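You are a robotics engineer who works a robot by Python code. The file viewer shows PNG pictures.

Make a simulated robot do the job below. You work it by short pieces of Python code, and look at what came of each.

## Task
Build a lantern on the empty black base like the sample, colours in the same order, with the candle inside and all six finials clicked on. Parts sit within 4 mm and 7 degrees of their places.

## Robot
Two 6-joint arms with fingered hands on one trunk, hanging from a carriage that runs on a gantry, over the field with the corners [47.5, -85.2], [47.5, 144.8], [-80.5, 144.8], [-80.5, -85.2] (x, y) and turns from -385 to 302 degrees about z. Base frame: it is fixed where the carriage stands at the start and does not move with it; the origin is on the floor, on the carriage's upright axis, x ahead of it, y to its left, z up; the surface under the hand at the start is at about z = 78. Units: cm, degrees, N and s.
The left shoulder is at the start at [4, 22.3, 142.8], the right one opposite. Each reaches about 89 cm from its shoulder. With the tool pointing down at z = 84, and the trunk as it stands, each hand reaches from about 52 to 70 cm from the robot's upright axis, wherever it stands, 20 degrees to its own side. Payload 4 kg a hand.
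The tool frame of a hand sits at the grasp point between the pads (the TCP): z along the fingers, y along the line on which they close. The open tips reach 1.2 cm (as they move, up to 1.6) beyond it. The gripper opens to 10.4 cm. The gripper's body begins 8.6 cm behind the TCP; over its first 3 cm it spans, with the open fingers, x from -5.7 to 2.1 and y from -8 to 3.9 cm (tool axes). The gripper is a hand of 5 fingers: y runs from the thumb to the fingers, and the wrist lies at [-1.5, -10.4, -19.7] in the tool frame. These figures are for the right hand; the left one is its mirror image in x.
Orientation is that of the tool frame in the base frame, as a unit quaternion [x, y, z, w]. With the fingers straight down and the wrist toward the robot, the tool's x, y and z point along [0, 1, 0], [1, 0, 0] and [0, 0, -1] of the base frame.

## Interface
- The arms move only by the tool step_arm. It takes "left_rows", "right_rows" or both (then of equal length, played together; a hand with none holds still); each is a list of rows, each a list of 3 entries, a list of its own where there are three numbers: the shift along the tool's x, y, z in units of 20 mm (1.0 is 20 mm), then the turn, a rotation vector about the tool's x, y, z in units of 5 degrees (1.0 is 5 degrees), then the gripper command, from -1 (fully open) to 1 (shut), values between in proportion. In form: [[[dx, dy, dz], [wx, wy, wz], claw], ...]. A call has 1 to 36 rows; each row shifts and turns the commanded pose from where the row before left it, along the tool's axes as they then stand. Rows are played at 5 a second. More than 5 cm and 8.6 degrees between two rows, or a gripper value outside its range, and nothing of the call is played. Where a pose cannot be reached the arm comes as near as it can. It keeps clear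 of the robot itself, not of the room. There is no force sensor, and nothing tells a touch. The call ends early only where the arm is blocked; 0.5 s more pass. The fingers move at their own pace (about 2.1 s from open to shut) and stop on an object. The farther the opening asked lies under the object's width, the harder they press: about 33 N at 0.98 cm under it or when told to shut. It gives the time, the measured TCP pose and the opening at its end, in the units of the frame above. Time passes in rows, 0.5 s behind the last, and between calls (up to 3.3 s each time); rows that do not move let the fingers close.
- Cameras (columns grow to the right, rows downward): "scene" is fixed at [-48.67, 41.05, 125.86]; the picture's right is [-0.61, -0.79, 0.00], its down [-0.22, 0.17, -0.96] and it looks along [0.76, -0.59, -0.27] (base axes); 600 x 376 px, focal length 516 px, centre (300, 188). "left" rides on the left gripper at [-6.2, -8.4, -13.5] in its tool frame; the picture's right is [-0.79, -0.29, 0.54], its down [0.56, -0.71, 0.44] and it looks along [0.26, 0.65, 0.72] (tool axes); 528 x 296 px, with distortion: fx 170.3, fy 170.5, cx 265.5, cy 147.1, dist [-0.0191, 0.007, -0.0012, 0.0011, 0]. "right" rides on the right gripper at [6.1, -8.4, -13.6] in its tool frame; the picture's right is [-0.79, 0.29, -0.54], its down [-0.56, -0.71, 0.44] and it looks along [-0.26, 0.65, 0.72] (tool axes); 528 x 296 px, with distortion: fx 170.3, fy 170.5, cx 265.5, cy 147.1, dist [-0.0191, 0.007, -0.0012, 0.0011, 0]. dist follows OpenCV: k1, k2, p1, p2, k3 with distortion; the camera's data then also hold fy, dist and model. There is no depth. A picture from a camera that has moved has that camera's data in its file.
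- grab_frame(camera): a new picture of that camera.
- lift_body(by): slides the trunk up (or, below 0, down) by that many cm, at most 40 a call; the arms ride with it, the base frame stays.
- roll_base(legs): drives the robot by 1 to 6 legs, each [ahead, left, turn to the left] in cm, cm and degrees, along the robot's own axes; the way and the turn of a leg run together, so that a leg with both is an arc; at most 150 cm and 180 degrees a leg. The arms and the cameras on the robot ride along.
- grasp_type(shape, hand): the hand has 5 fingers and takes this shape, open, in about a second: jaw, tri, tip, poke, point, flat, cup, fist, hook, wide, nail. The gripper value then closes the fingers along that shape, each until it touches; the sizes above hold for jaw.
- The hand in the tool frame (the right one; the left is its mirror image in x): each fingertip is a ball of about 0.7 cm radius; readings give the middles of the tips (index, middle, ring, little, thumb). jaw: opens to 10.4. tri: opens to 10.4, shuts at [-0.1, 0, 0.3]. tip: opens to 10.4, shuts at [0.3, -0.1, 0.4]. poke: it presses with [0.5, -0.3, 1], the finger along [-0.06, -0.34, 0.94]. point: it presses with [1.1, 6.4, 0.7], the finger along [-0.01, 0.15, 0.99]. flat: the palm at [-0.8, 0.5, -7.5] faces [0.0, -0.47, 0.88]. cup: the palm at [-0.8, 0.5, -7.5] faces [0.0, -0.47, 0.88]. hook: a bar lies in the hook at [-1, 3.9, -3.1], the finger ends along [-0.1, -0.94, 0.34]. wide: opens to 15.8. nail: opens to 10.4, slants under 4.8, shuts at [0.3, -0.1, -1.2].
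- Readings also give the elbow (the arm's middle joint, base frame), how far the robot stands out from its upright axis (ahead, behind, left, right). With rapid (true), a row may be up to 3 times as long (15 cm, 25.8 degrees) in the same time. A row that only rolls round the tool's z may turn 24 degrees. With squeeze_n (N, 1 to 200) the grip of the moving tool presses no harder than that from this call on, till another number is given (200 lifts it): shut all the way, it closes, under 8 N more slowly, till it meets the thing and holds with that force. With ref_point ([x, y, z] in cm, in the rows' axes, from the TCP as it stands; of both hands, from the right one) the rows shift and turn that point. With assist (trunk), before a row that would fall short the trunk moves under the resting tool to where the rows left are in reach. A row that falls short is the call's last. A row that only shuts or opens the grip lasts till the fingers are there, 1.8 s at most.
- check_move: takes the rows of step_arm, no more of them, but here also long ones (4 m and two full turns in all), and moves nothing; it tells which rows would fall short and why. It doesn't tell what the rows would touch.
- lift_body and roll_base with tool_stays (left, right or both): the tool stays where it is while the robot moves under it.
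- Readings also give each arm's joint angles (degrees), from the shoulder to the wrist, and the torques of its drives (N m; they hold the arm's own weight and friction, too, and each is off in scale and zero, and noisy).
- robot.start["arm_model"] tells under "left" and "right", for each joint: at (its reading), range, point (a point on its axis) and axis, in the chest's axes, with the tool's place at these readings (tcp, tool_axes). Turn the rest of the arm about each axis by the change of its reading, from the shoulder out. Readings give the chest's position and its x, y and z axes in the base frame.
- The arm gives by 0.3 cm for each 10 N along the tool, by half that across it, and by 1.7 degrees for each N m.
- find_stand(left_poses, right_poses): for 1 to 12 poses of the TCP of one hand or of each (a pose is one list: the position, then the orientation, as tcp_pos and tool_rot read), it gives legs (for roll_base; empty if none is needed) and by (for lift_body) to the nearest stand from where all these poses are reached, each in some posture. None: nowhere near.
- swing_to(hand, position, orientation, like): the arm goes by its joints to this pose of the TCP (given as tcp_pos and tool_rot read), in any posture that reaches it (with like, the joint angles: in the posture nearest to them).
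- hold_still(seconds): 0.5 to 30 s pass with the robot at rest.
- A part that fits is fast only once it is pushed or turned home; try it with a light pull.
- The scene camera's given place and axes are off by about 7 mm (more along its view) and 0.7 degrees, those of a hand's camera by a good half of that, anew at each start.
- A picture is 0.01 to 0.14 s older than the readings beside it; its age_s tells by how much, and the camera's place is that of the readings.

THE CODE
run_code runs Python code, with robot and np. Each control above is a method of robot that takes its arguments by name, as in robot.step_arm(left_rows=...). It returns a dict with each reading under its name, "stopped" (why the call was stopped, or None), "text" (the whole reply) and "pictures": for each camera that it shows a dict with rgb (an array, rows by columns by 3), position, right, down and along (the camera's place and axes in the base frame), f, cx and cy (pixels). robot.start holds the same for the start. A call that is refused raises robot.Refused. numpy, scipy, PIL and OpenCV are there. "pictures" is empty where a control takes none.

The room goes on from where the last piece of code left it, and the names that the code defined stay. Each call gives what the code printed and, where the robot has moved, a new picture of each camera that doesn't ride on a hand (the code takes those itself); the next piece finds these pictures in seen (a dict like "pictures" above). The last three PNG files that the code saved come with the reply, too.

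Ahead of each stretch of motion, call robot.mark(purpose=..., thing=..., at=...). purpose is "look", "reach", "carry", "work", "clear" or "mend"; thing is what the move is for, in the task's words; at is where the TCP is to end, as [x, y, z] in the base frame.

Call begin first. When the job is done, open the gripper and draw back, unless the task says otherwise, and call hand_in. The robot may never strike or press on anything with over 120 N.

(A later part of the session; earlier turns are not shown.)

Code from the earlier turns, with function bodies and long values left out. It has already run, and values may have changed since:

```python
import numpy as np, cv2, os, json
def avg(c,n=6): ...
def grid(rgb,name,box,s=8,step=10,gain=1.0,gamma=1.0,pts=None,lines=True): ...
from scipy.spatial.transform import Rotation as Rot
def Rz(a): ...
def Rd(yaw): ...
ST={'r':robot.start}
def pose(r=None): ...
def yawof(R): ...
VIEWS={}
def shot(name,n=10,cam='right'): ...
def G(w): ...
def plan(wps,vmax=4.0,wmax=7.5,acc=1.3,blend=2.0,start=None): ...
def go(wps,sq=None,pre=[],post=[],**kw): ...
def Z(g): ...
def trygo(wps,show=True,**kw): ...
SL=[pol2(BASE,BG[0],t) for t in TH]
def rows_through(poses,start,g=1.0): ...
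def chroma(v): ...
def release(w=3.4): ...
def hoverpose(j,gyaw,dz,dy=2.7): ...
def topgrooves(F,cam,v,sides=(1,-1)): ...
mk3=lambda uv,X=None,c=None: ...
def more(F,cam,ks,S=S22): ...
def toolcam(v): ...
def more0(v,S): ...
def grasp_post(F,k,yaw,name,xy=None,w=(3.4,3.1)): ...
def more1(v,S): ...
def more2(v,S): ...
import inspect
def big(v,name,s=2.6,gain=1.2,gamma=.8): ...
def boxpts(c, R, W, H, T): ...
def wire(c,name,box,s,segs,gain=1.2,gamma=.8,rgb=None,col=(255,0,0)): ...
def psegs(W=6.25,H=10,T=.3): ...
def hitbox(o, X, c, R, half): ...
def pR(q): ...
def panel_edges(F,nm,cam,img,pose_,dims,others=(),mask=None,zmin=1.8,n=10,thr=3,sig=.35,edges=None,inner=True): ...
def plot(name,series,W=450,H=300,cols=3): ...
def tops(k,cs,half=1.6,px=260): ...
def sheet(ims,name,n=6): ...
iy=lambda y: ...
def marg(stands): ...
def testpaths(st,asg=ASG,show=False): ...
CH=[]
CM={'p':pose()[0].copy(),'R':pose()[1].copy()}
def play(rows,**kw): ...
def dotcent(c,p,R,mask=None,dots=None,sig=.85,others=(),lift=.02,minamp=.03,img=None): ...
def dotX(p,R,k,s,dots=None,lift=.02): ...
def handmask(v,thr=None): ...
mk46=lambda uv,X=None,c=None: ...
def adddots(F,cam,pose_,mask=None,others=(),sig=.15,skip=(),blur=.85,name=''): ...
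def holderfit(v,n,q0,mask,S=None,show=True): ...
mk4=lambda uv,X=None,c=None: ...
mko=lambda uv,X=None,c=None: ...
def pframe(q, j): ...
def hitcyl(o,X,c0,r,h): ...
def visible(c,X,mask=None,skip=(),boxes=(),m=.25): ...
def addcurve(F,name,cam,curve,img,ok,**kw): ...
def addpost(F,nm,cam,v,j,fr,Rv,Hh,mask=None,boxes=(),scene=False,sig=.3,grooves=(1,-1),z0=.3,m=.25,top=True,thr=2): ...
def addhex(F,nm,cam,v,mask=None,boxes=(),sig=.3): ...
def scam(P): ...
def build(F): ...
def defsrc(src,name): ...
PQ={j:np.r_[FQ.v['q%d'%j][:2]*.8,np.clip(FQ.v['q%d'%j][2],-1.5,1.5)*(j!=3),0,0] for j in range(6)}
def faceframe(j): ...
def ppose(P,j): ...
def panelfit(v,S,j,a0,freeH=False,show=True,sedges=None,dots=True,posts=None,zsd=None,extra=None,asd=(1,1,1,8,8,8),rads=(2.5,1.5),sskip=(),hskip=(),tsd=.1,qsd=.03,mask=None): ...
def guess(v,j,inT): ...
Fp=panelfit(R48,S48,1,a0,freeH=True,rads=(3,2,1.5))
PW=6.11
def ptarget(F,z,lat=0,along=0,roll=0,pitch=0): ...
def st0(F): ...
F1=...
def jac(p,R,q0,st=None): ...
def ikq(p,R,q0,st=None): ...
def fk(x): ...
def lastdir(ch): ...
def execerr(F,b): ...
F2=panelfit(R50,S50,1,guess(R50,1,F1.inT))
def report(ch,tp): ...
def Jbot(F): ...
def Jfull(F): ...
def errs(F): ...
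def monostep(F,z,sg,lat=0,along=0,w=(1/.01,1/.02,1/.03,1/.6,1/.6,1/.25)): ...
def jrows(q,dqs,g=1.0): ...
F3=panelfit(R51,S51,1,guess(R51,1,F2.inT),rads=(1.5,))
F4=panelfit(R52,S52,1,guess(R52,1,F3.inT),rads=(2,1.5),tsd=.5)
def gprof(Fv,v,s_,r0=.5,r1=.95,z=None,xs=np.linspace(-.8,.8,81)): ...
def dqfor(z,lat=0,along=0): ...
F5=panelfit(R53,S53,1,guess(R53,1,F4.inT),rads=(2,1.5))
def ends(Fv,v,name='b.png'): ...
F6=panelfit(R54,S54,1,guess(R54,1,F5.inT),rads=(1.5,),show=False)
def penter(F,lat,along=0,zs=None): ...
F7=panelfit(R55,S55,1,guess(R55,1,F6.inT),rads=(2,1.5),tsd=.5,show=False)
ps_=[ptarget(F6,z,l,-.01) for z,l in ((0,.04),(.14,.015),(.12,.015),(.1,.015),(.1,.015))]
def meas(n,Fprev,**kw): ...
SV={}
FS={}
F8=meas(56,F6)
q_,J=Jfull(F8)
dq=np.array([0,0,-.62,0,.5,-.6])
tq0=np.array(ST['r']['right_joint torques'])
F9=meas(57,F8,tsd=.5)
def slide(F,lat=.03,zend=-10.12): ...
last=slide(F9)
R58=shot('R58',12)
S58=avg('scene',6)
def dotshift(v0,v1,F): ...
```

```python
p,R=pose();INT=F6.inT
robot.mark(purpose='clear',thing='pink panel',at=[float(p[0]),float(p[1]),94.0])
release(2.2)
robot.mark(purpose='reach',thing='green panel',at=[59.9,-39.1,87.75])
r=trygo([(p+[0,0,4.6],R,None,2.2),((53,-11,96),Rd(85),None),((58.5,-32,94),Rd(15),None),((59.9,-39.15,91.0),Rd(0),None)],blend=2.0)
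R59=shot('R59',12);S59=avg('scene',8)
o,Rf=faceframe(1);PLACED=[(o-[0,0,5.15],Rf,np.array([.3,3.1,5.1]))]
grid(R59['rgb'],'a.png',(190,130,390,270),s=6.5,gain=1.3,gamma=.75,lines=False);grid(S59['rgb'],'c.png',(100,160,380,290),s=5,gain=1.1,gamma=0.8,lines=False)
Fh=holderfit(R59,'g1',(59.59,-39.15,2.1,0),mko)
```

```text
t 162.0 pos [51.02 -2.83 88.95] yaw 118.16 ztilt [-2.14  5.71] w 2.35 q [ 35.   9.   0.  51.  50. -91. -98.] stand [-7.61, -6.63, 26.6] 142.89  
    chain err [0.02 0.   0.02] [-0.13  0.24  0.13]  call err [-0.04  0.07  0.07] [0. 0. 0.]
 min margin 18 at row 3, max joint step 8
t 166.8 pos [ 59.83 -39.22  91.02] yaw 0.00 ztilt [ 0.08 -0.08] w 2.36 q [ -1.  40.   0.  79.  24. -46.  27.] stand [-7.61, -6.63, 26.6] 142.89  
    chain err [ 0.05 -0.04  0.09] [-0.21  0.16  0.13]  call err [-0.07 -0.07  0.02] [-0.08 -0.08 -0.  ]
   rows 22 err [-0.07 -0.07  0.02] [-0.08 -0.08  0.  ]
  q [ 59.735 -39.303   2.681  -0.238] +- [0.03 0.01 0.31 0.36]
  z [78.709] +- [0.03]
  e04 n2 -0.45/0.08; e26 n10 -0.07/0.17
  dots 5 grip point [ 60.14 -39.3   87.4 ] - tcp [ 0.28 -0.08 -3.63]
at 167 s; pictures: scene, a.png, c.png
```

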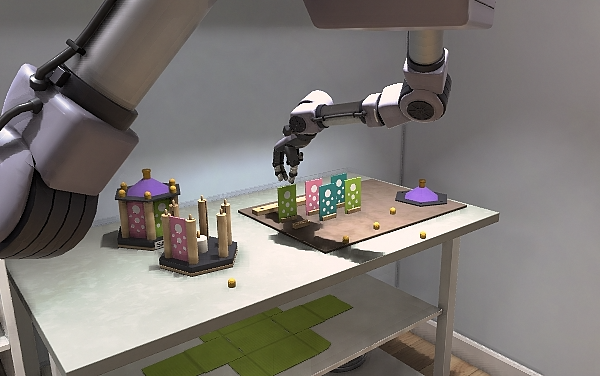

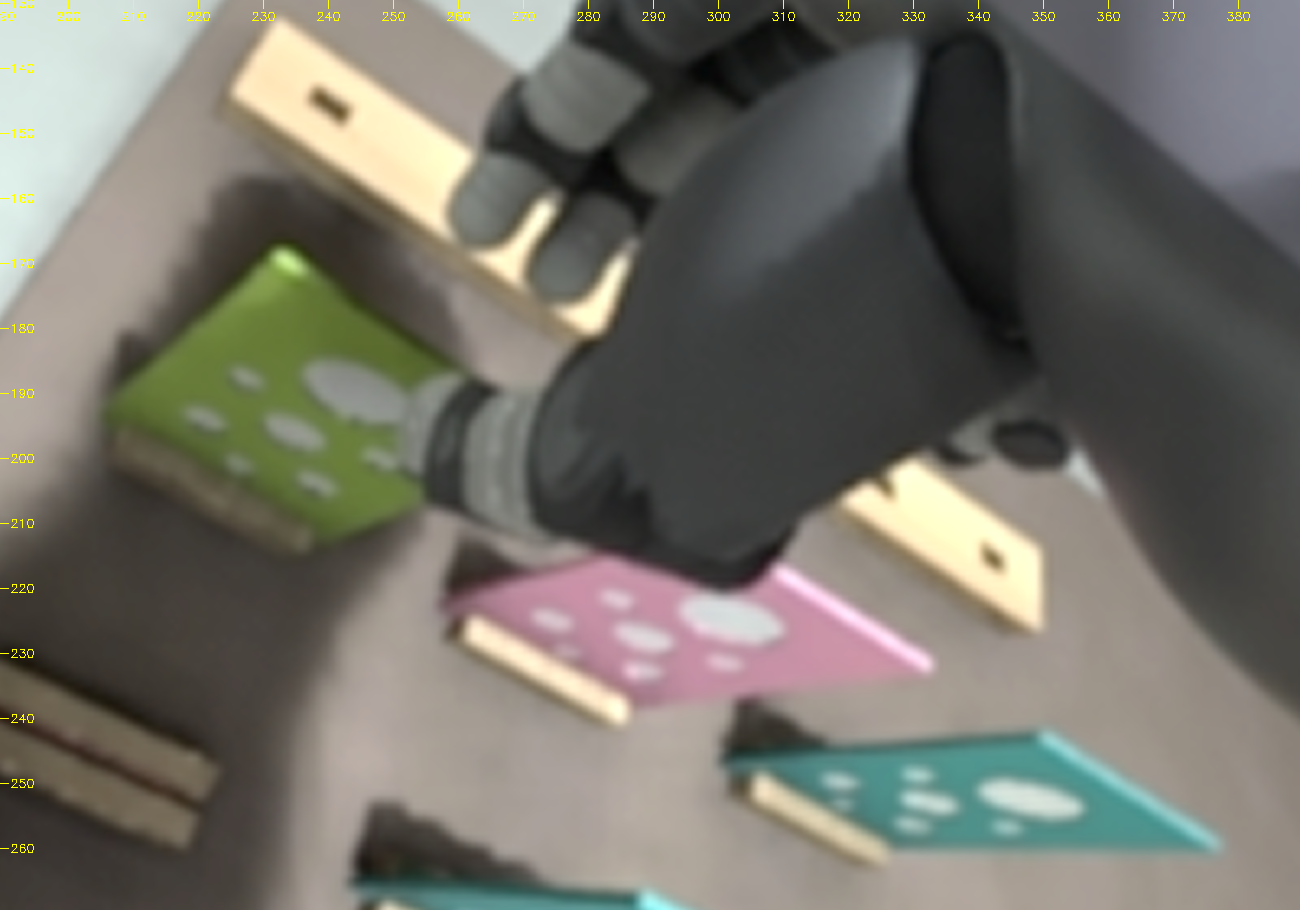

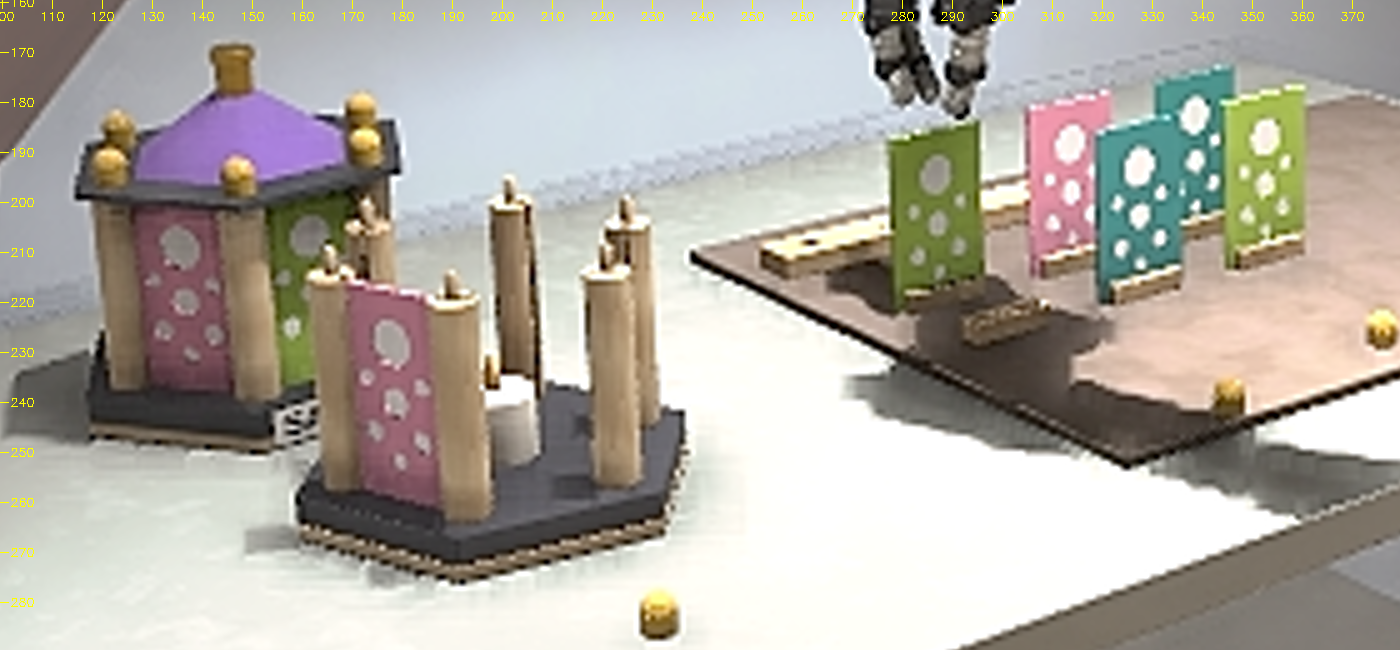

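```python
defsrc(inspect.getsource(holderfit).replace("'z':(78.7,.03)","'z':(79.1,.03)").replace("R[:,2]*8.7","R[:,2]*8.3"),'holderfit')
Fh=holderfit(R59,'g1',(59.6,-39.2,2.1,0),mko)
def grasp_panel(Fh):
    go([(np.array([Fh.g[0]+.08,Fh.g[1],87.75]),Rd(0),G(1.5))],vmax=1.6,start=st0(Fh),post=[Z(1.0)],sq=10)
    print('  tips',np.array(ST['r']['right_fingertips'])[[0,1,4]].tolist())
def hovertarget(j,yw,z,inT):
    o,Rf=faceframe(j);Q=Rz(yw);R=Q@inT[1].T if (inT[1][:,0]@[0,1,0])>0 else Q@Rz(180)@inT[1].T
    return o+[0,0,z]-R@inT[0],R
print(INT,hovertarget(5,-7.72,1.8,INT)[0],yawof(hovertarget(5,-7.72,1.8,INT)[1]))
grasp_panel(Fh)
R60=shot('R60',8);grid(R60['rgb'],'a.png',(190,130,330,240),s=9,gain=1.4,gamma=.7,lines=False)
```

```text
q [ 59.613 -39.199   2.2    -0.073] +- [0.03 0.01 0.31 0.35]
  z [79.093] +- [0.03]
  e04 n2 -0.25/0.06; e26 n10 -0.39/0.16
  dots 5 grip point [ 59.93 -39.2   87.39] - tcp [ 0.07  0.03 -3.64]
(array([ 0.22, -0.96,  8.57]), array([[-0.09,  1.  , -0.02],
       [ 0.99,  0.09,  0.1 ],
       [ 0.1 , -0.01, -0.99]])) [ 59.19  -9.57 100.77] -2.303533389504923
t 168.9 pos [ 60.02 -39.2   87.71] yaw 0.00 ztilt [ 0.08 -0.08] w 0.0 q [  2.  36.   0.  72.  23. -42.  23.] stand [-7.61, -6.63, 26.6] 142.89  
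    chain err [ 0.07 -0.06  0.06] [-0.32  0.09  0.12]  call err [ 0.04 -0.01 -0.03] [-0.11 -0.07 -0.01]
   rows 4 err [ 0.01 -0.   -0.04] [-0.08 -0.08  0.  ]
  tips [[0.6, 0.59, 0.35], [-0.97, 0.72, 0.39], [0.05, -0.71, 0.36]]
at 169 s; pictures: scene, a.png
```

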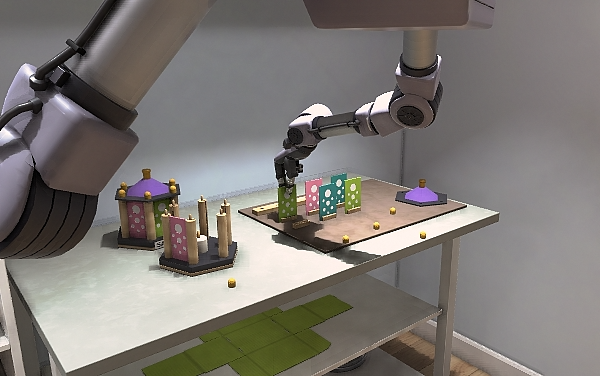

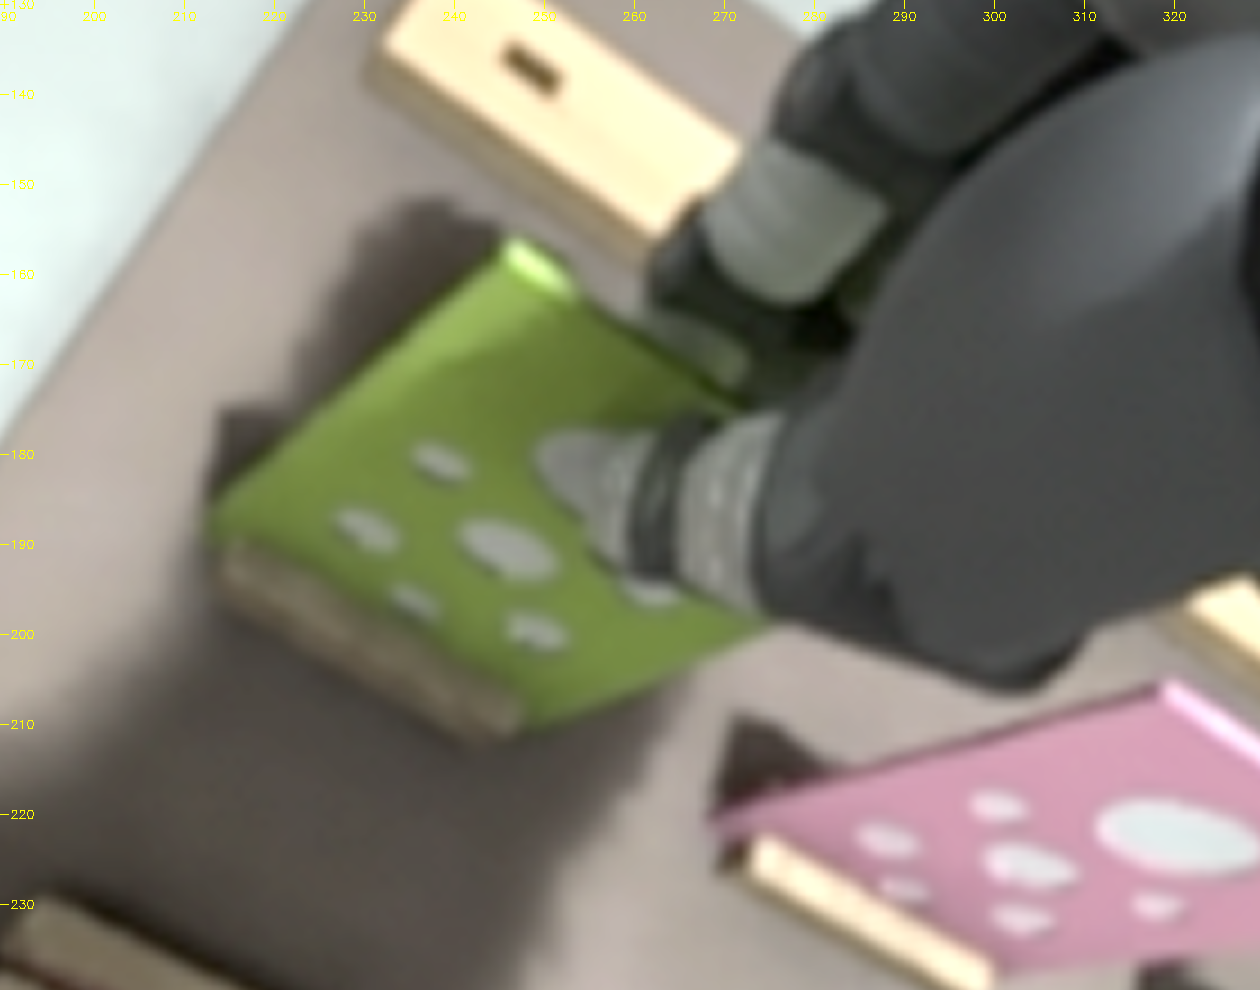

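```python
def carry(j,yw,via,z=1.75,thing='panel'):
    p,R=pose();b=hovertarget(j,yw,z,INT)
    robot.mark(purpose='carry',thing=thing,at=[float(b[0][0]),float(b[0][1]),89.0])
    sl=lambda t:(Rot.from_matrix(R)*Rot.from_rotvec(t*Rot.from_matrix(R.T@b[1]).as_rotvec())).as_matrix()
    wps=[(p+[0,0,3.2],R,1.0,2.0)]+[(np.array(w[:3],float),sl(w[3]),1.0) for w in via]+[(*b,1.0)]
    rows,Pk,Rk=plan(wps,blend=2.0);mc=99
    for P_,R_ in zip(Pk,Rk):
        E=np.array([P_+R_@(INT[0]+INT[1]@[0,y,0]) for y in np.linspace(-PW/2,PW/2,9)])
        for k in range(6):
            dh=np.maximum(np.linalg.norm(E[:,:2]-SL[k][:2],axis=1)-1.1,0);mc=min(mc,np.hypot(dh,np.maximum(E[:,2]-91.65,0)).min())
    print('  clearance to pins %.2f'%mc)
    if mc<.3: return None
    return trygo(wps,blend=2.0)
def meas0(n,j,inT=None,**kw):
    class A: pass
    a=A();a.j=j;a.inT=inT or INT;return meas(n,a,**{**dict(rads=(3,2,1.5),show=True),**kw})
r=carry(5,-7.72,[(59.7,-22,101.2,.8)],thing='green panel')
if r:
    G1=meas0(61,5);G1.draw(VIEWS['R61'],'a.png',(170,130,300,250),9,sel='H');G1.draw(SV[61],'c.png',(150,135,240,270),8,sel='S')
```

```text
clearance to pins 0.45
 min margin 22 at row 14, max joint step 6
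t 172.1 pos [ 59.16  -9.61 100.72] yaw -2.11 ztilt [ 5.41 -0.99] w 0.05 q [ 18.  -0.   0.  90. -22. -70.  29.] stand [-7.61, -6.63, 26.6] 142.89  
    chain err [-0.   -0.03 -0.1 ] [0.03 0.33 0.33]  call err [-0.03 -0.04 -0.  ] [0.35 0.24 0.21]
   rows 14 err [-0.03 -0.04 -0.  ] [0.35 0.24 0.21]
  H01 n11 0.01/0.22; H67 n2 0.14/0.11; H04 n7 -0.14/0.08; H26 n10 -0.02/0.57; S01 n12 0.03/0.10; S04 n8 -0.07/0.13; S26 n9 -0.04/0.18; Hh0 n6 -0.11/0.07; Hh1 n8 0.08/0.13; Hh4 n6 -0.09/0.14; Hh5 n6 0.04/0.12; Hp5s3 n10 -0.15/0.29; Hp5s9 n10 -0.02/0.37; Hp5t1 n2 -0.05/0.02; Hp5g-1 n6 0.23/0.07; Hp5t-1 n2 0.09/0.05; Hp5o n3 0.03/0.34; Hp5f n2 -0.07/0.08; Sp5s3 n10 0.34/0.30; Sp5s9 n7 0.02/0.17; Sp5g1 n7 -0.13/0.14; Hp0s8 n10 0.17/0.15; Hp0t1 n2 -0.05/0.13; Hp0g-1 n8 0.02/0.07; Hp0t-1 n2 0.13/0.01; Hp0o n2 -0.01/0.28; Hp0f n3 -0.11/0.32; Sp0s1 n3 -0.08/0.12; Sp0s8 n2 -0.07/0.73; Sp0g-1 n2 0.04/0.05
  dots [1, 3, 4, 5, 6] [ 0.07  0.11  0.1  -0.03 -0.05  0.07  0.26  0.1   0.1   0.17]
   d [-0.01 -0.01 -0.06  0.06  0.1  -0.03] +- [0.03 0.03 0.03 0.07 0.09 0.1 ]
   a [ 0.28 -0.13  1.71 -0.39 -1.55  3.26] +- [0.03 0.02 0.03 0.19 0.19 0.32]
   q5 [ 0.03  0.01  0.36  0.02 -0.07] +- [0.02 0.02 1.09 0.09 0.09]
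   q0 [ 0.02  0.02 -0.4  -0.04 -0.01] +- [0.02 0.02 0.96 0.09 0.09]
  grooves x [[0.01, 0.01, 0.01], [0.01, 0.01, 0.01]] bottoms y [-3.14  3.17] | corners [[0.46, -3.18, 1.73], [0.11, 2.92, 1.69]]
  ERR lat,along,z [ 0.28 -0.14  1.72] rot [-0.39 -1.55  3.28] in tool [ 0.06 -0.58  8.57] [-0.01  0.07 -1.  ]
  bottom - chain [-0.09 -0.04 -0.18] torques [12.0, 2.05, 0.73, 9.05, -0.91, 1.08, 0.06]
at 172 s; pictures: scene, b.png, a.png, c.png
```

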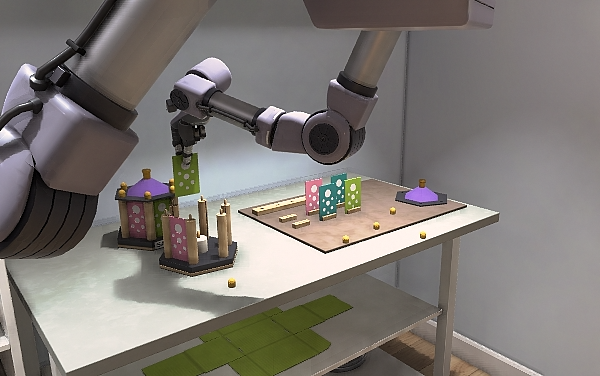

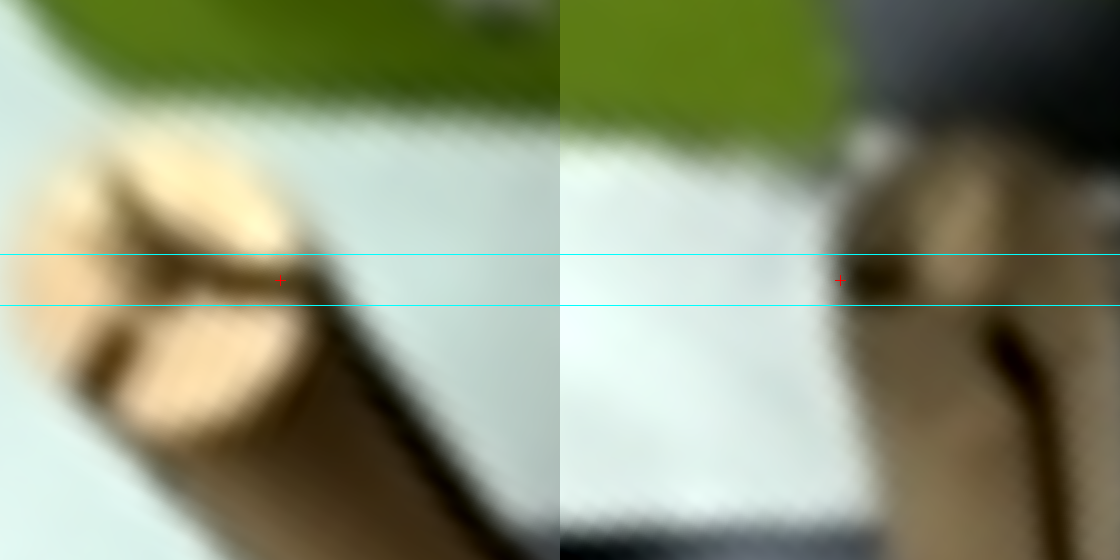

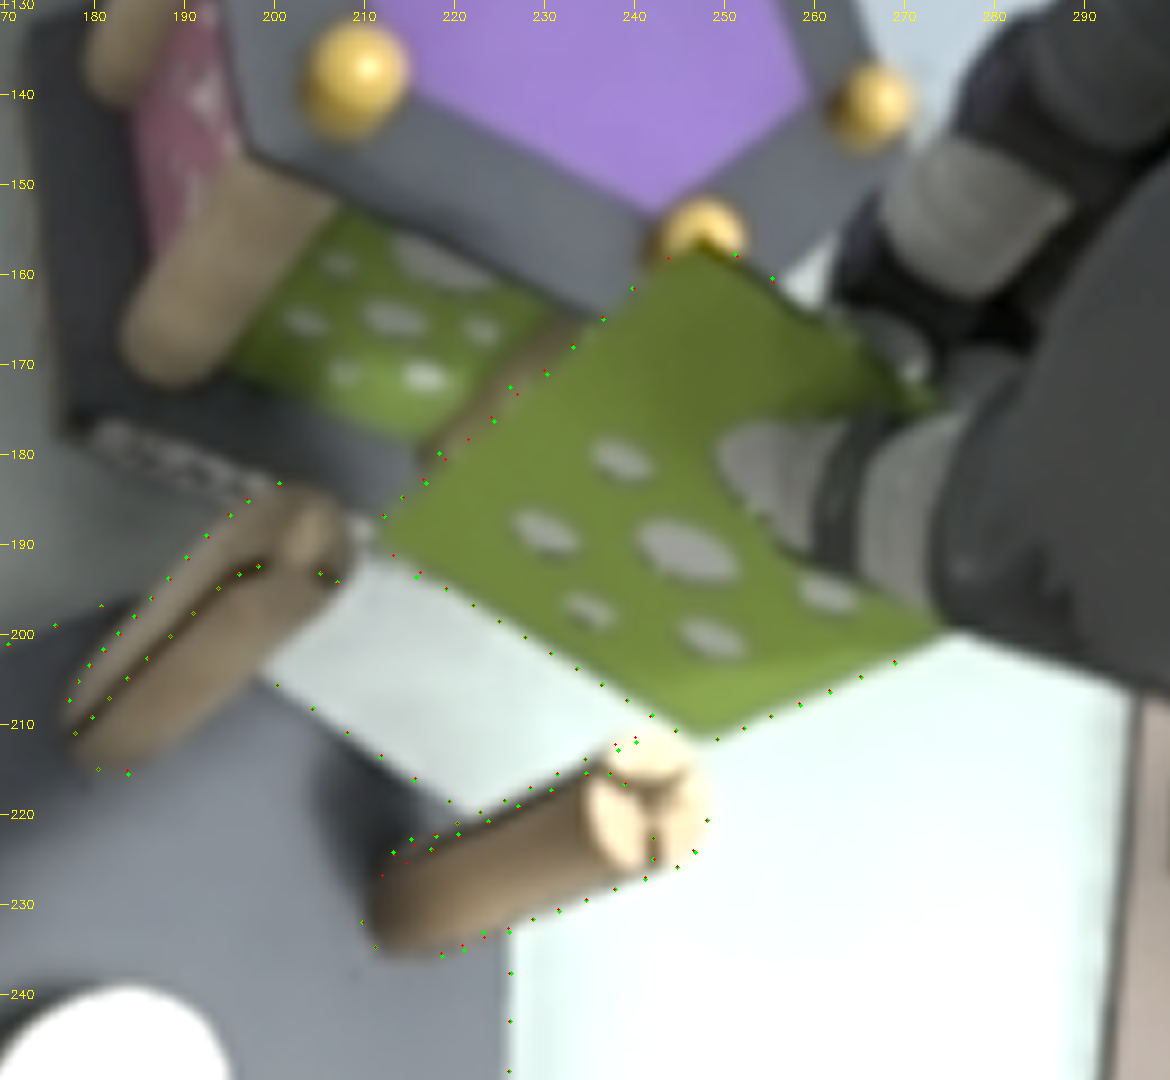

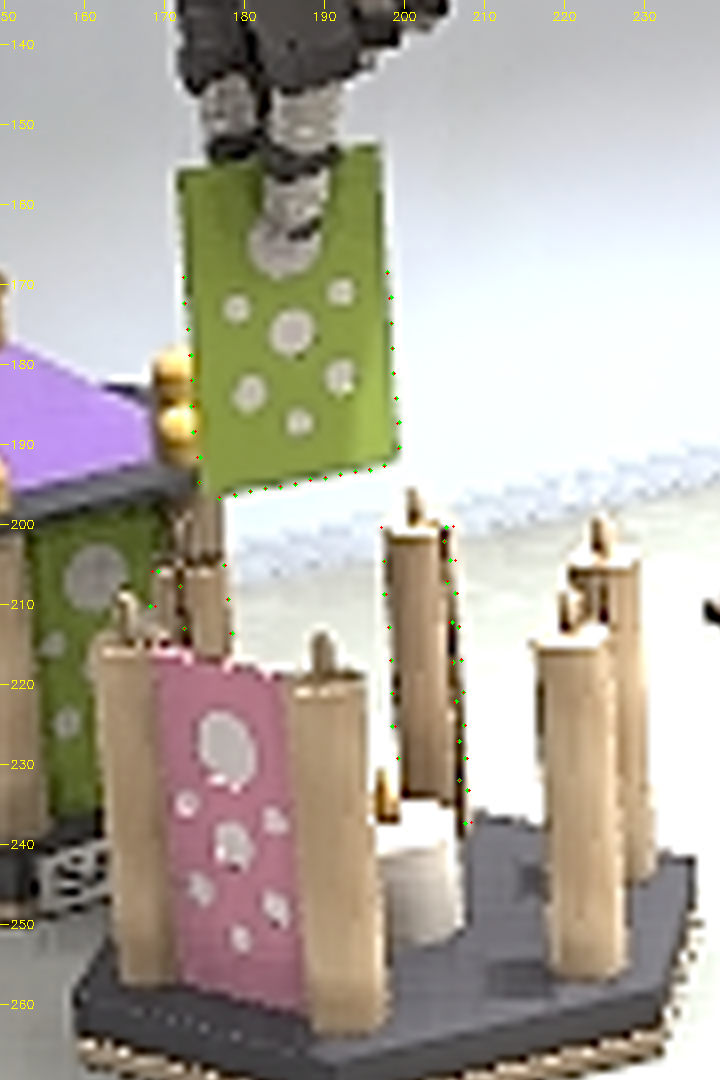

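```python
def blendpose(a,b,t): return a[0]+(b[0]-a[0])*t,(Rot.from_matrix(a[1])*Rot.from_rotvec(t*Rot.from_matrix(a[1].T@b[1]).as_rotvec())).as_matrix()
def descend(F,lat=.035,zend=.2):
    z0=errs(F)[2];a=ptarget(F,max(z0-.1,1.6),lat)
    ps_=[blendpose(st0(F),a,.45),blendpose(st0(F),a,.9)]+[ptarget(F,z,lat) for z in (1.4,1.0,.6,zend+.14,zend+.03,zend,zend)]
    play(rows_through(ps_,st0(F)))
descend(G1)
G2=meas(62,G1);print(Jfull(G2)[1][:3])
```

```text
t 174.3 pos [59.2  -9.66 99.22] yaw -5.51 ztilt [ 4.26 -0.77] w 0.0 q [ 18.  -1.   0.  86. -23. -70.  34.] stand [-7.61, -6.63, 26.6] 142.89  
    chain err [ 0.02 -0.17 -0.09] [-0.07 -0.05  0.22]  call err [ 0.03 -0.14  0.02] [-0.11 -0.38 -0.11]
  grooves x [[0.04, 0.04, 0.04], [-0.01, -0.01, -0.01]] bottoms y [-3.13  3.18] | corners [[0.17, -3.17, 0.13], [0.19, 2.94, 0.21]]
  ERR lat,along,z [ 0.16 -0.14  0.19] rot [ 0.72  0.03 -0.7 ] in tool [ 0.13 -0.61  8.62] [-0.02  0.07 -1.  ]
  bottom - chain [ 0.06 -0.24 -0.14] torques [11.9, 1.64, 0.52, 9.06, -0.93, 1.02, 0.06]
[[ 0.75  0.61  0.3  -0.23  0.38  0.02]
 [ 0.52 -0.99  0.19  0.42  0.29  0.16]
 [ 0.95  0.17  0.71 -0.18  0.18  0.02]]
at 174 s; pictures: scene, b.png
```

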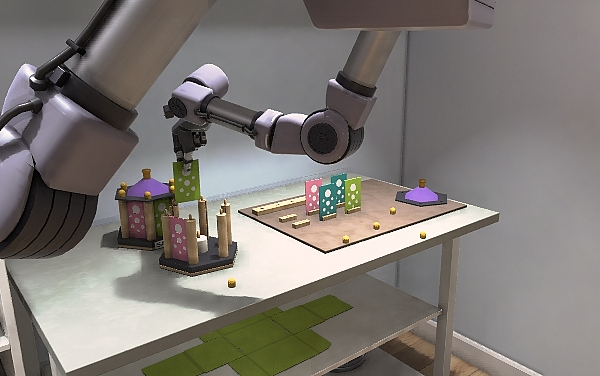

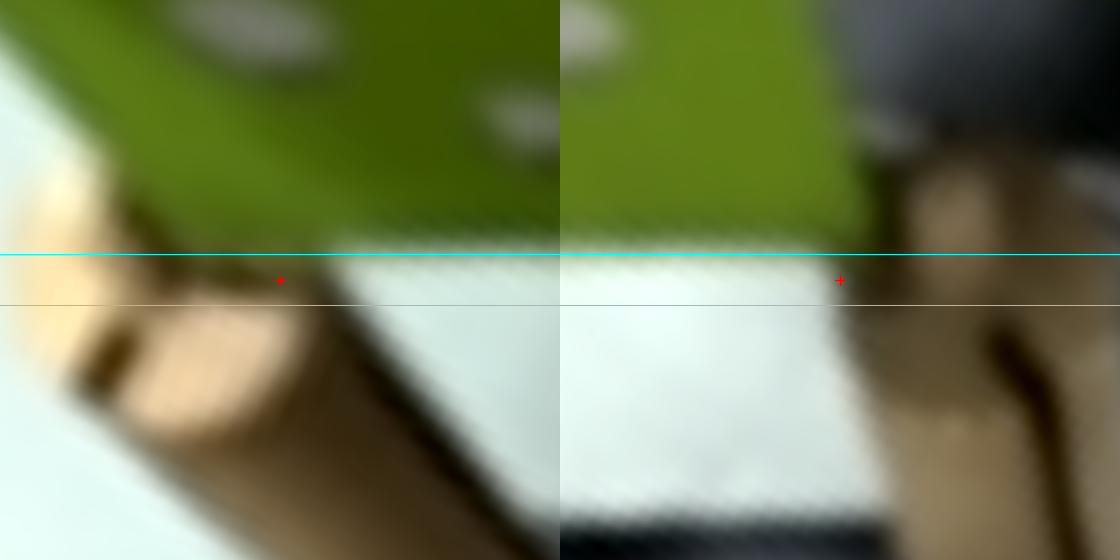

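```python
def keepq(F):
    for k in (F.j,(F.j+1)%6): PQ[k]=F.v['q%d'%k].copy()
keepq(G1)
G2=panelfit(VIEWS['R62'],SV[62],5,G2.v['a'],rads=(1.5,),qsd=.012,tsd=.05)
def nudge(F,z=.08,lat=.035,along=0,gain=1.0):
    e=errs(F);b=ptarget(F,z,e[0]+gain*(lat-e[0]),e[1]+gain*(along-e[1]));a=ptarget(F,(e[2]+z)/2+.02,e[0]+gain*(lat-e[0])*.7,e[1]+gain*(along-e[1])*.7)
    play(rows_through([a,b,b],st0(F)));return b
nudge(G2,.09)
G3=meas(63,G2,qsd=.012,tsd=.05)
```

```text
H01 n11 -0.00/0.17; H67 n2 0.11/0.04; H04 n5 -0.22/0.04; H26 n11 -0.15/0.33; S01 n12 0.03/0.15; S04 n7 0.04/0.13; S26 n8 0.06/0.14; Hh0 n5 -0.12/0.11; Hh1 n8 0.04/0.10; Hh4 n6 -0.11/0.13; Hh5 n5 0.09/0.06; Hp5s9 n8 -0.03/0.38; Hp5t1 n2 -0.01/0.02; Hp5g-1 n7 0.16/0.16; Hp5f n2 -0.04/0.07; Sp5s3 n10 0.17/0.21; Sp5s9 n7 -0.02/0.17; Sp5g1 n7 -0.26/0.09; Hp0s1 n10 -0.06/0.30; Hp0s8 n10 0.24/0.14; Hp0t1 n1 -0.63/0.00; Hp0g-1 n8 -0.01/0.12; Hp0t-1 n2 0.13/0.09; Hp0f n3 0.11/0.54; Sp0s1 n3 0.01/0.19; Sp0s8 n2 -0.10/0.75; Sp0g-1 n2 0.01/0.06
  dots [1, 3, 4, 5, 6] [ 0.04  0.15  0.17 -0.   -0.05  0.14  0.29  0.06 -0.01  0.12]
   d [-0.   -0.03 -0.04  0.03  0.06 -0.05] +- [0.03 0.02 0.03 0.07 0.09 0.1 ]
   a [ 0.17 -0.1   0.18  0.84 -0.02 -0.13] +- [0.03 0.02 0.03 0.22 0.19 0.32]
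   q5 [ 0.03  0.01 -0.65  0.01 -0.06] +- [0.01 0.01 1.19 0.05 0.05]
   q0 [ 0.02  0.03 -0.42 -0.05 -0.03] +- [0.01 0.01 0.92 0.05 0.05]
  grooves x [[0.02, 0.02, 0.03], [0.0, 0.0, -0.0]] bottoms y [-3.13  3.18] | corners [[0.16, -3.16, 0.13], [0.17, 2.95, 0.22]]
  ERR lat,along,z [ 0.15 -0.12  0.19] rot [ 0.84 -0.02 -0.34] in tool [ 0.14 -0.61  8.61] [-0.02  0.07 -1.  ]
t 174.9 pos [59.07 -9.3  99.05] yaw -5.51 ztilt [ 4.21 -1.74] w 0.0 q [ 18.  -2.   0.  86. -25. -70.  33.] stand [-7.61, -6.63, 26.6] 142.89  
    chain err [-0.03 -0.07 -0.15] [-0.22 -0.13 -0.16]  call err [-0.05  0.1  -0.07] [-0.14 -0.08 -0.38]
  grooves x [[0.02, 0.02, 0.03], [0.01, 0.01, 0.01]] bottoms y [-3.13  3.17] | corners [[-0.05, -2.92, 0.2], [-0.05, 3.19, 0.15]]
  ERR lat,along,z [-0.07  0.11  0.19] rot [-0.41 -0.34 -0.2 ] in tool [ 0.16 -0.65  8.5 ] [-0.01  0.07 -1.  ]
  bottom - chain [ 0.   -0.14 -0.16] torques [11.83, 0.56, 0.64, 9.13, -1.05, 1.19, 0.12]
at 175 s; pictures: scene, b.png
```

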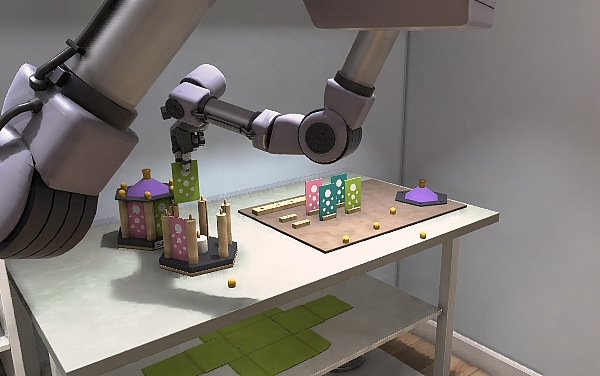

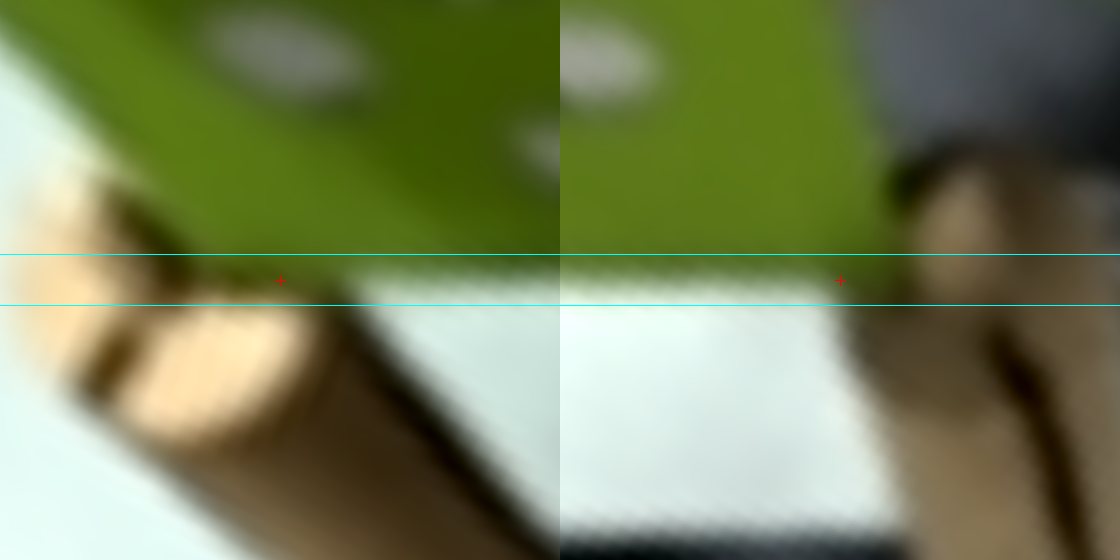

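```python
def meanT(Fs):
    return np.mean([F.inT[0] for F in Fs],0),Rot.from_matrix(np.array([F.inT[1] for F in Fs])).mean().as_matrix()
def inprior(T,j,sp=.02,sr=.2):
    def extra(F,cam):
        def f(P):
            c=cam(P);p,R=ppose(P,j);return np.r_[(c['tR'].T@(p-c['tp'])-T[0])/sp,np.degrees(Rot.from_matrix(c['tR'].T@R@T[1].T).as_rotvec())/sr]
        F.extra(f)
    return extra
T=meanT([G1,G2,G3]);print(T[0])
G2b=panelfit(VIEWS['R62'],SV[62],5,G2.v['a'],rads=(1.5,),qsd=.012,tsd=.05,extra=inprior(T,5),show=False)
G3b=panelfit(VIEWS['R63'],SV[63],5,G3.v['a'],rads=(1.5,),qsd=.012,tsd=.05,extra=inprior(T,5))
print(dotshift(VIEWS['R61'],VIEWS['R62'],G1),dotshift(VIEWS['R62'],VIEWS['R63'],G1))
G3b.draw(VIEWS['R63'],'a.png',(170,130,300,250),9,sel='H');G3b.draw(SV[63],'c.png',(160,150,220,230),12,sel='S')
```

```text
[ 0.12 -0.61  8.56]
  grooves x [[0.02, 0.02, 0.03], [0.0, 0.0, -0.0]] bottoms y [-3.13  3.18] | corners [[0.15, -3.17, 0.17], [0.17, 2.94, 0.22]]
  ERR lat,along,z [ 0.14 -0.14  0.21] rot [ 0.53 -0.14 -0.4 ] in tool [ 0.13 -0.62  8.57] [-0.01  0.07 -1.  ]
  H01 n12 0.06/0.36; H67 n2 0.17/0.03; H04 n7 -0.14/0.09; H26 n10 -0.10/0.20; S01 n12 -0.07/0.13; S04 n7 0.01/0.15; S26 n8 0.07/0.42; Hh0 n6 -0.16/0.12; Hh1 n8 0.00/0.10; Hh4 n6 -0.16/0.07; Hh5 n5 0.06/0.07; Hp5s9 n8 -0.19/0.35; Hp5t1 n2 -0.05/0.05; Hp5g-1 n6 0.17/0.17; Hp5f n2 0.04/0.06; Sp5s3 n10 0.27/0.26; Sp5s9 n7 -0.03/0.17; Sp5g1 n7 -0.22/0.14; Hp0s1 n10 -0.27/0.24; Hp0s8 n10 0.24/0.13; Hp0g-1 n8 0.05/0.06; Hp0t-1 n2 0.30/0.02; Hp0o n2 -0.52/0.07; Hp0f n3 -0.12/0.29; Sp0s1 n3 -0.09/0.13; Sp0s7 n2 -0.16/0.66; Sp0g-1 n2 0.04/0.04
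  dots [1, 3, 4, 5, 6] [ 0.04  0.12  0.1  -0.03  0.07  0.15  0.3   0.06  0.03  0.13]
   d [ 0.   -0.07  0.01  0.03 -0.   -0.02] +- [0.03 0.02 0.03 0.07 0.09 0.1 ]
   a [-0.02  0.11  0.14 -0.49 -0.3  -0.12] +- [0.02 0.02 0.03 0.14 0.15 0.19]
   q5 [ 0.03  0.01 -0.72  0.01 -0.06] +- [0.01 0.01 1.19 0.05 0.05]
   q0 [ 0.02  0.02 -0.07 -0.05 -0.01] +- [0.01 0.01 0.92 0.05 0.05]
  grooves x [[0.02, 0.02, 0.03], [0.01, 0.01, 0.01]] bottoms y [-3.13  3.17] | corners [[-0.03, -2.94, 0.17], [-0.02, 3.17, 0.12]]
  ERR lat,along,z [-0.04  0.09  0.15] rot [-0.49 -0.3  -0.25] in tool [ 0.13 -0.62  8.56] [-0.01  0.07 -1.  ]
{1: [-0.2, 0.02], 3: [-0.14, -0.01], 4: [-0.43, 0.0], 5: [-0.38, 0.03], 6: [-0.36, 0.08]} {1: [-0.02, 0.01], 3: [-0.02, -0.0], 4: [-0.02, -0.0], 5: [-0.02, 0.0], 6: [0.02, 0.01]}
at 175 s; pictures: a.png, c.png
```

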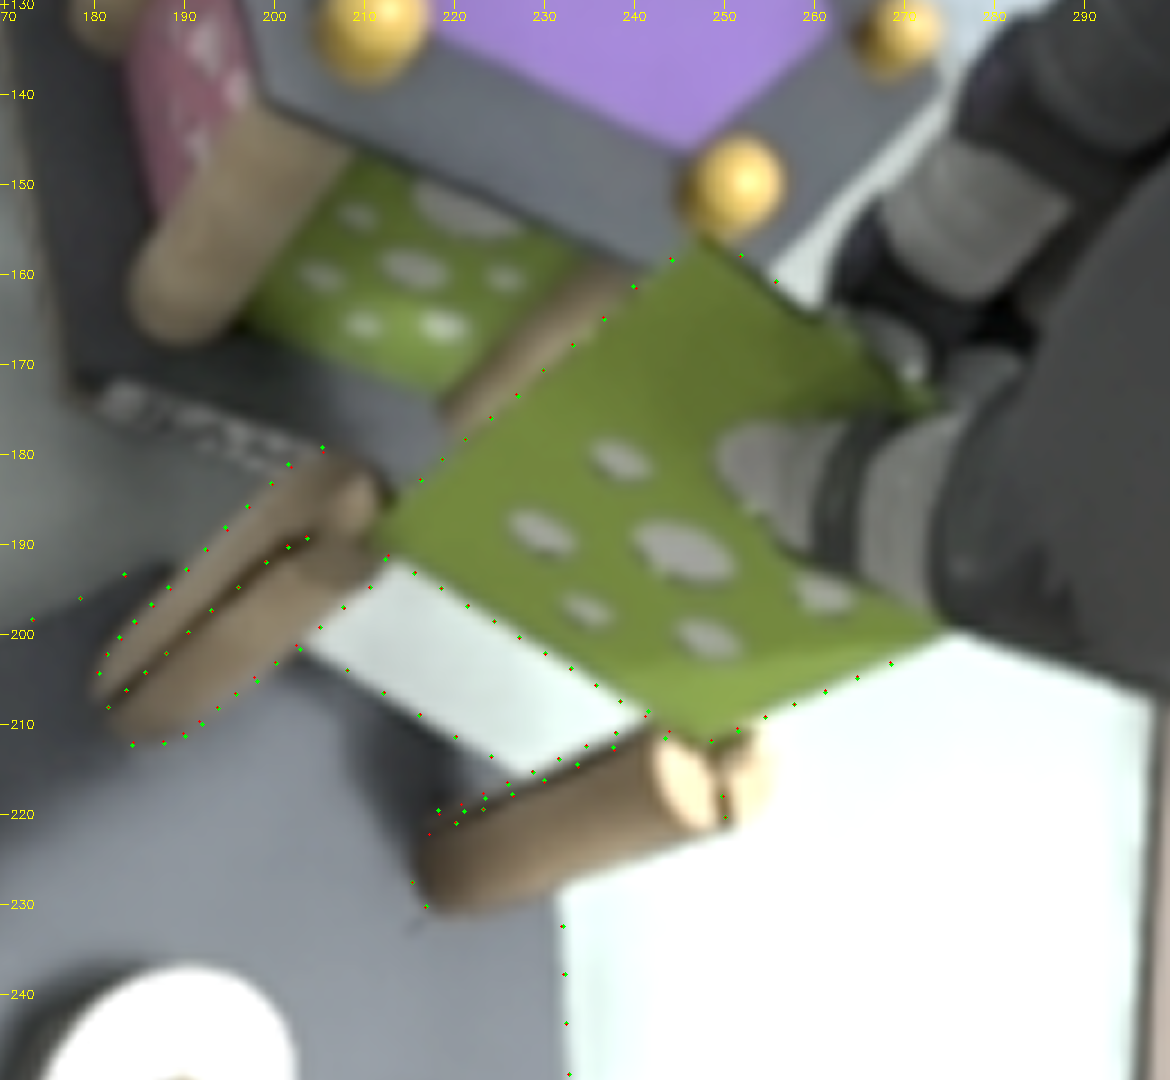

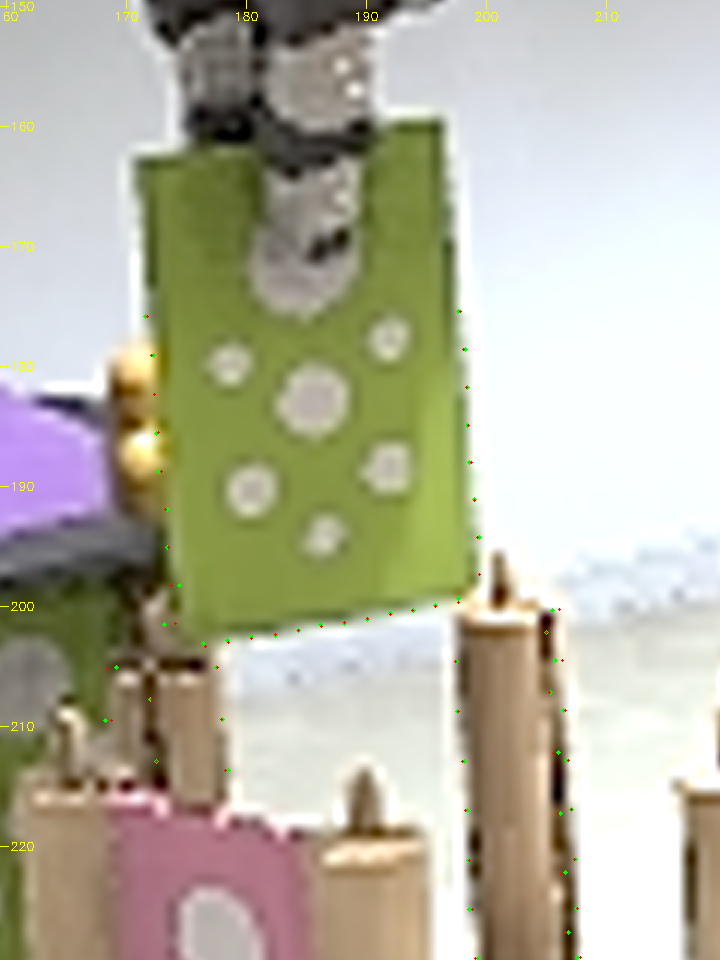

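```python
def lastsigns(n=3):
    sg=np.zeros(6)
    for ch in CH[::-1][:n]:
        qs=lastdir(ch);d=np.diff(qs,axis=0)[::-1]
        for i in range(6):
            if sg[i]==0:
                acc=0
                for x in d[:,i]:
                    if acc*x<0 and abs(x)>.004: break
                    acc+=x
                if abs(acc)>.02: sg[i]=np.sign(acc)
    return sg
sg=lastsigns();print(sg,lastdir(CH[-1])[-1]-lastdir(CH[-1])[0])
q,dq=monostep(G3b,.04,sg,lat=.03,along=.01)
print(np.linalg.solve(Jfull(G3b)[1],np.r_[.03,.01,.04,0,0,0]-errs(G3b)))
```

```text
[-1. -1. -1. -1.  1.  1.] [ 0.25 -0.59 -0.61 -0.99  0.04 -0.49]
  dq [-0.21 -0.   -0.08 -0.26  0.51  0.  ] expected [ 0.03  0.01  0.04 -0.63 -0.61 -0.12]
[-0.07  0.57  0.12  1.24  0.04 -0.16]
at 175 s; pictures: none, as the robot has not moved
```

```python
play(jrows(q,[dq*.5,dq,dq]))
kw=dict(qsd=.012,tsd=.05,extra=inprior(G3b.inT,5))
G4=meas(64,G3b,**kw);print(dotshift(VIEWS['R63'],VIEWS['R64'],G1))
```

```text
t 175.6 pos [59.   -9.34 99.1 ] yaw -5.03 ztilt [ 4.22 -1.72] w 0.0 q [ 18.  -2.   0.  86. -24. -69.  33.] stand [-7.61, -6.63, 26.6] 142.89  
    chain err [-0.11 -0.05  0.01] [-0.05  0.17  0.19]  call err [-0.08  0.02  0.17] [0.17 0.3  0.35]
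  grooves x [[0.02, 0.02, 0.02], [0.01, 0.01, 0.0]] bottoms y [-3.13  3.17] | corners [[-0.08, -2.99, 0.05], [-0.11, 3.12, 0.0]]
  ERR lat,along,z [-0.11  0.04  0.04] rot [-0.4  -0.3   0.15] in tool [ 0.14 -0.63  8.56] [-0.01  0.07 -1.  ]
  bottom - chain [-0.14 -0.11 -0.13] torques [11.15, 1.49, 0.48, 9.53, -0.9, 1.11, 0.01]
{1: [0.01, 0.01], 3: [-0.0, -0.0], 4: [0.0, -0.01], 5: [0.02, 0.0], 6: [-0.01, -0.0]}
at 176 s; pictures: scene, b.png
```

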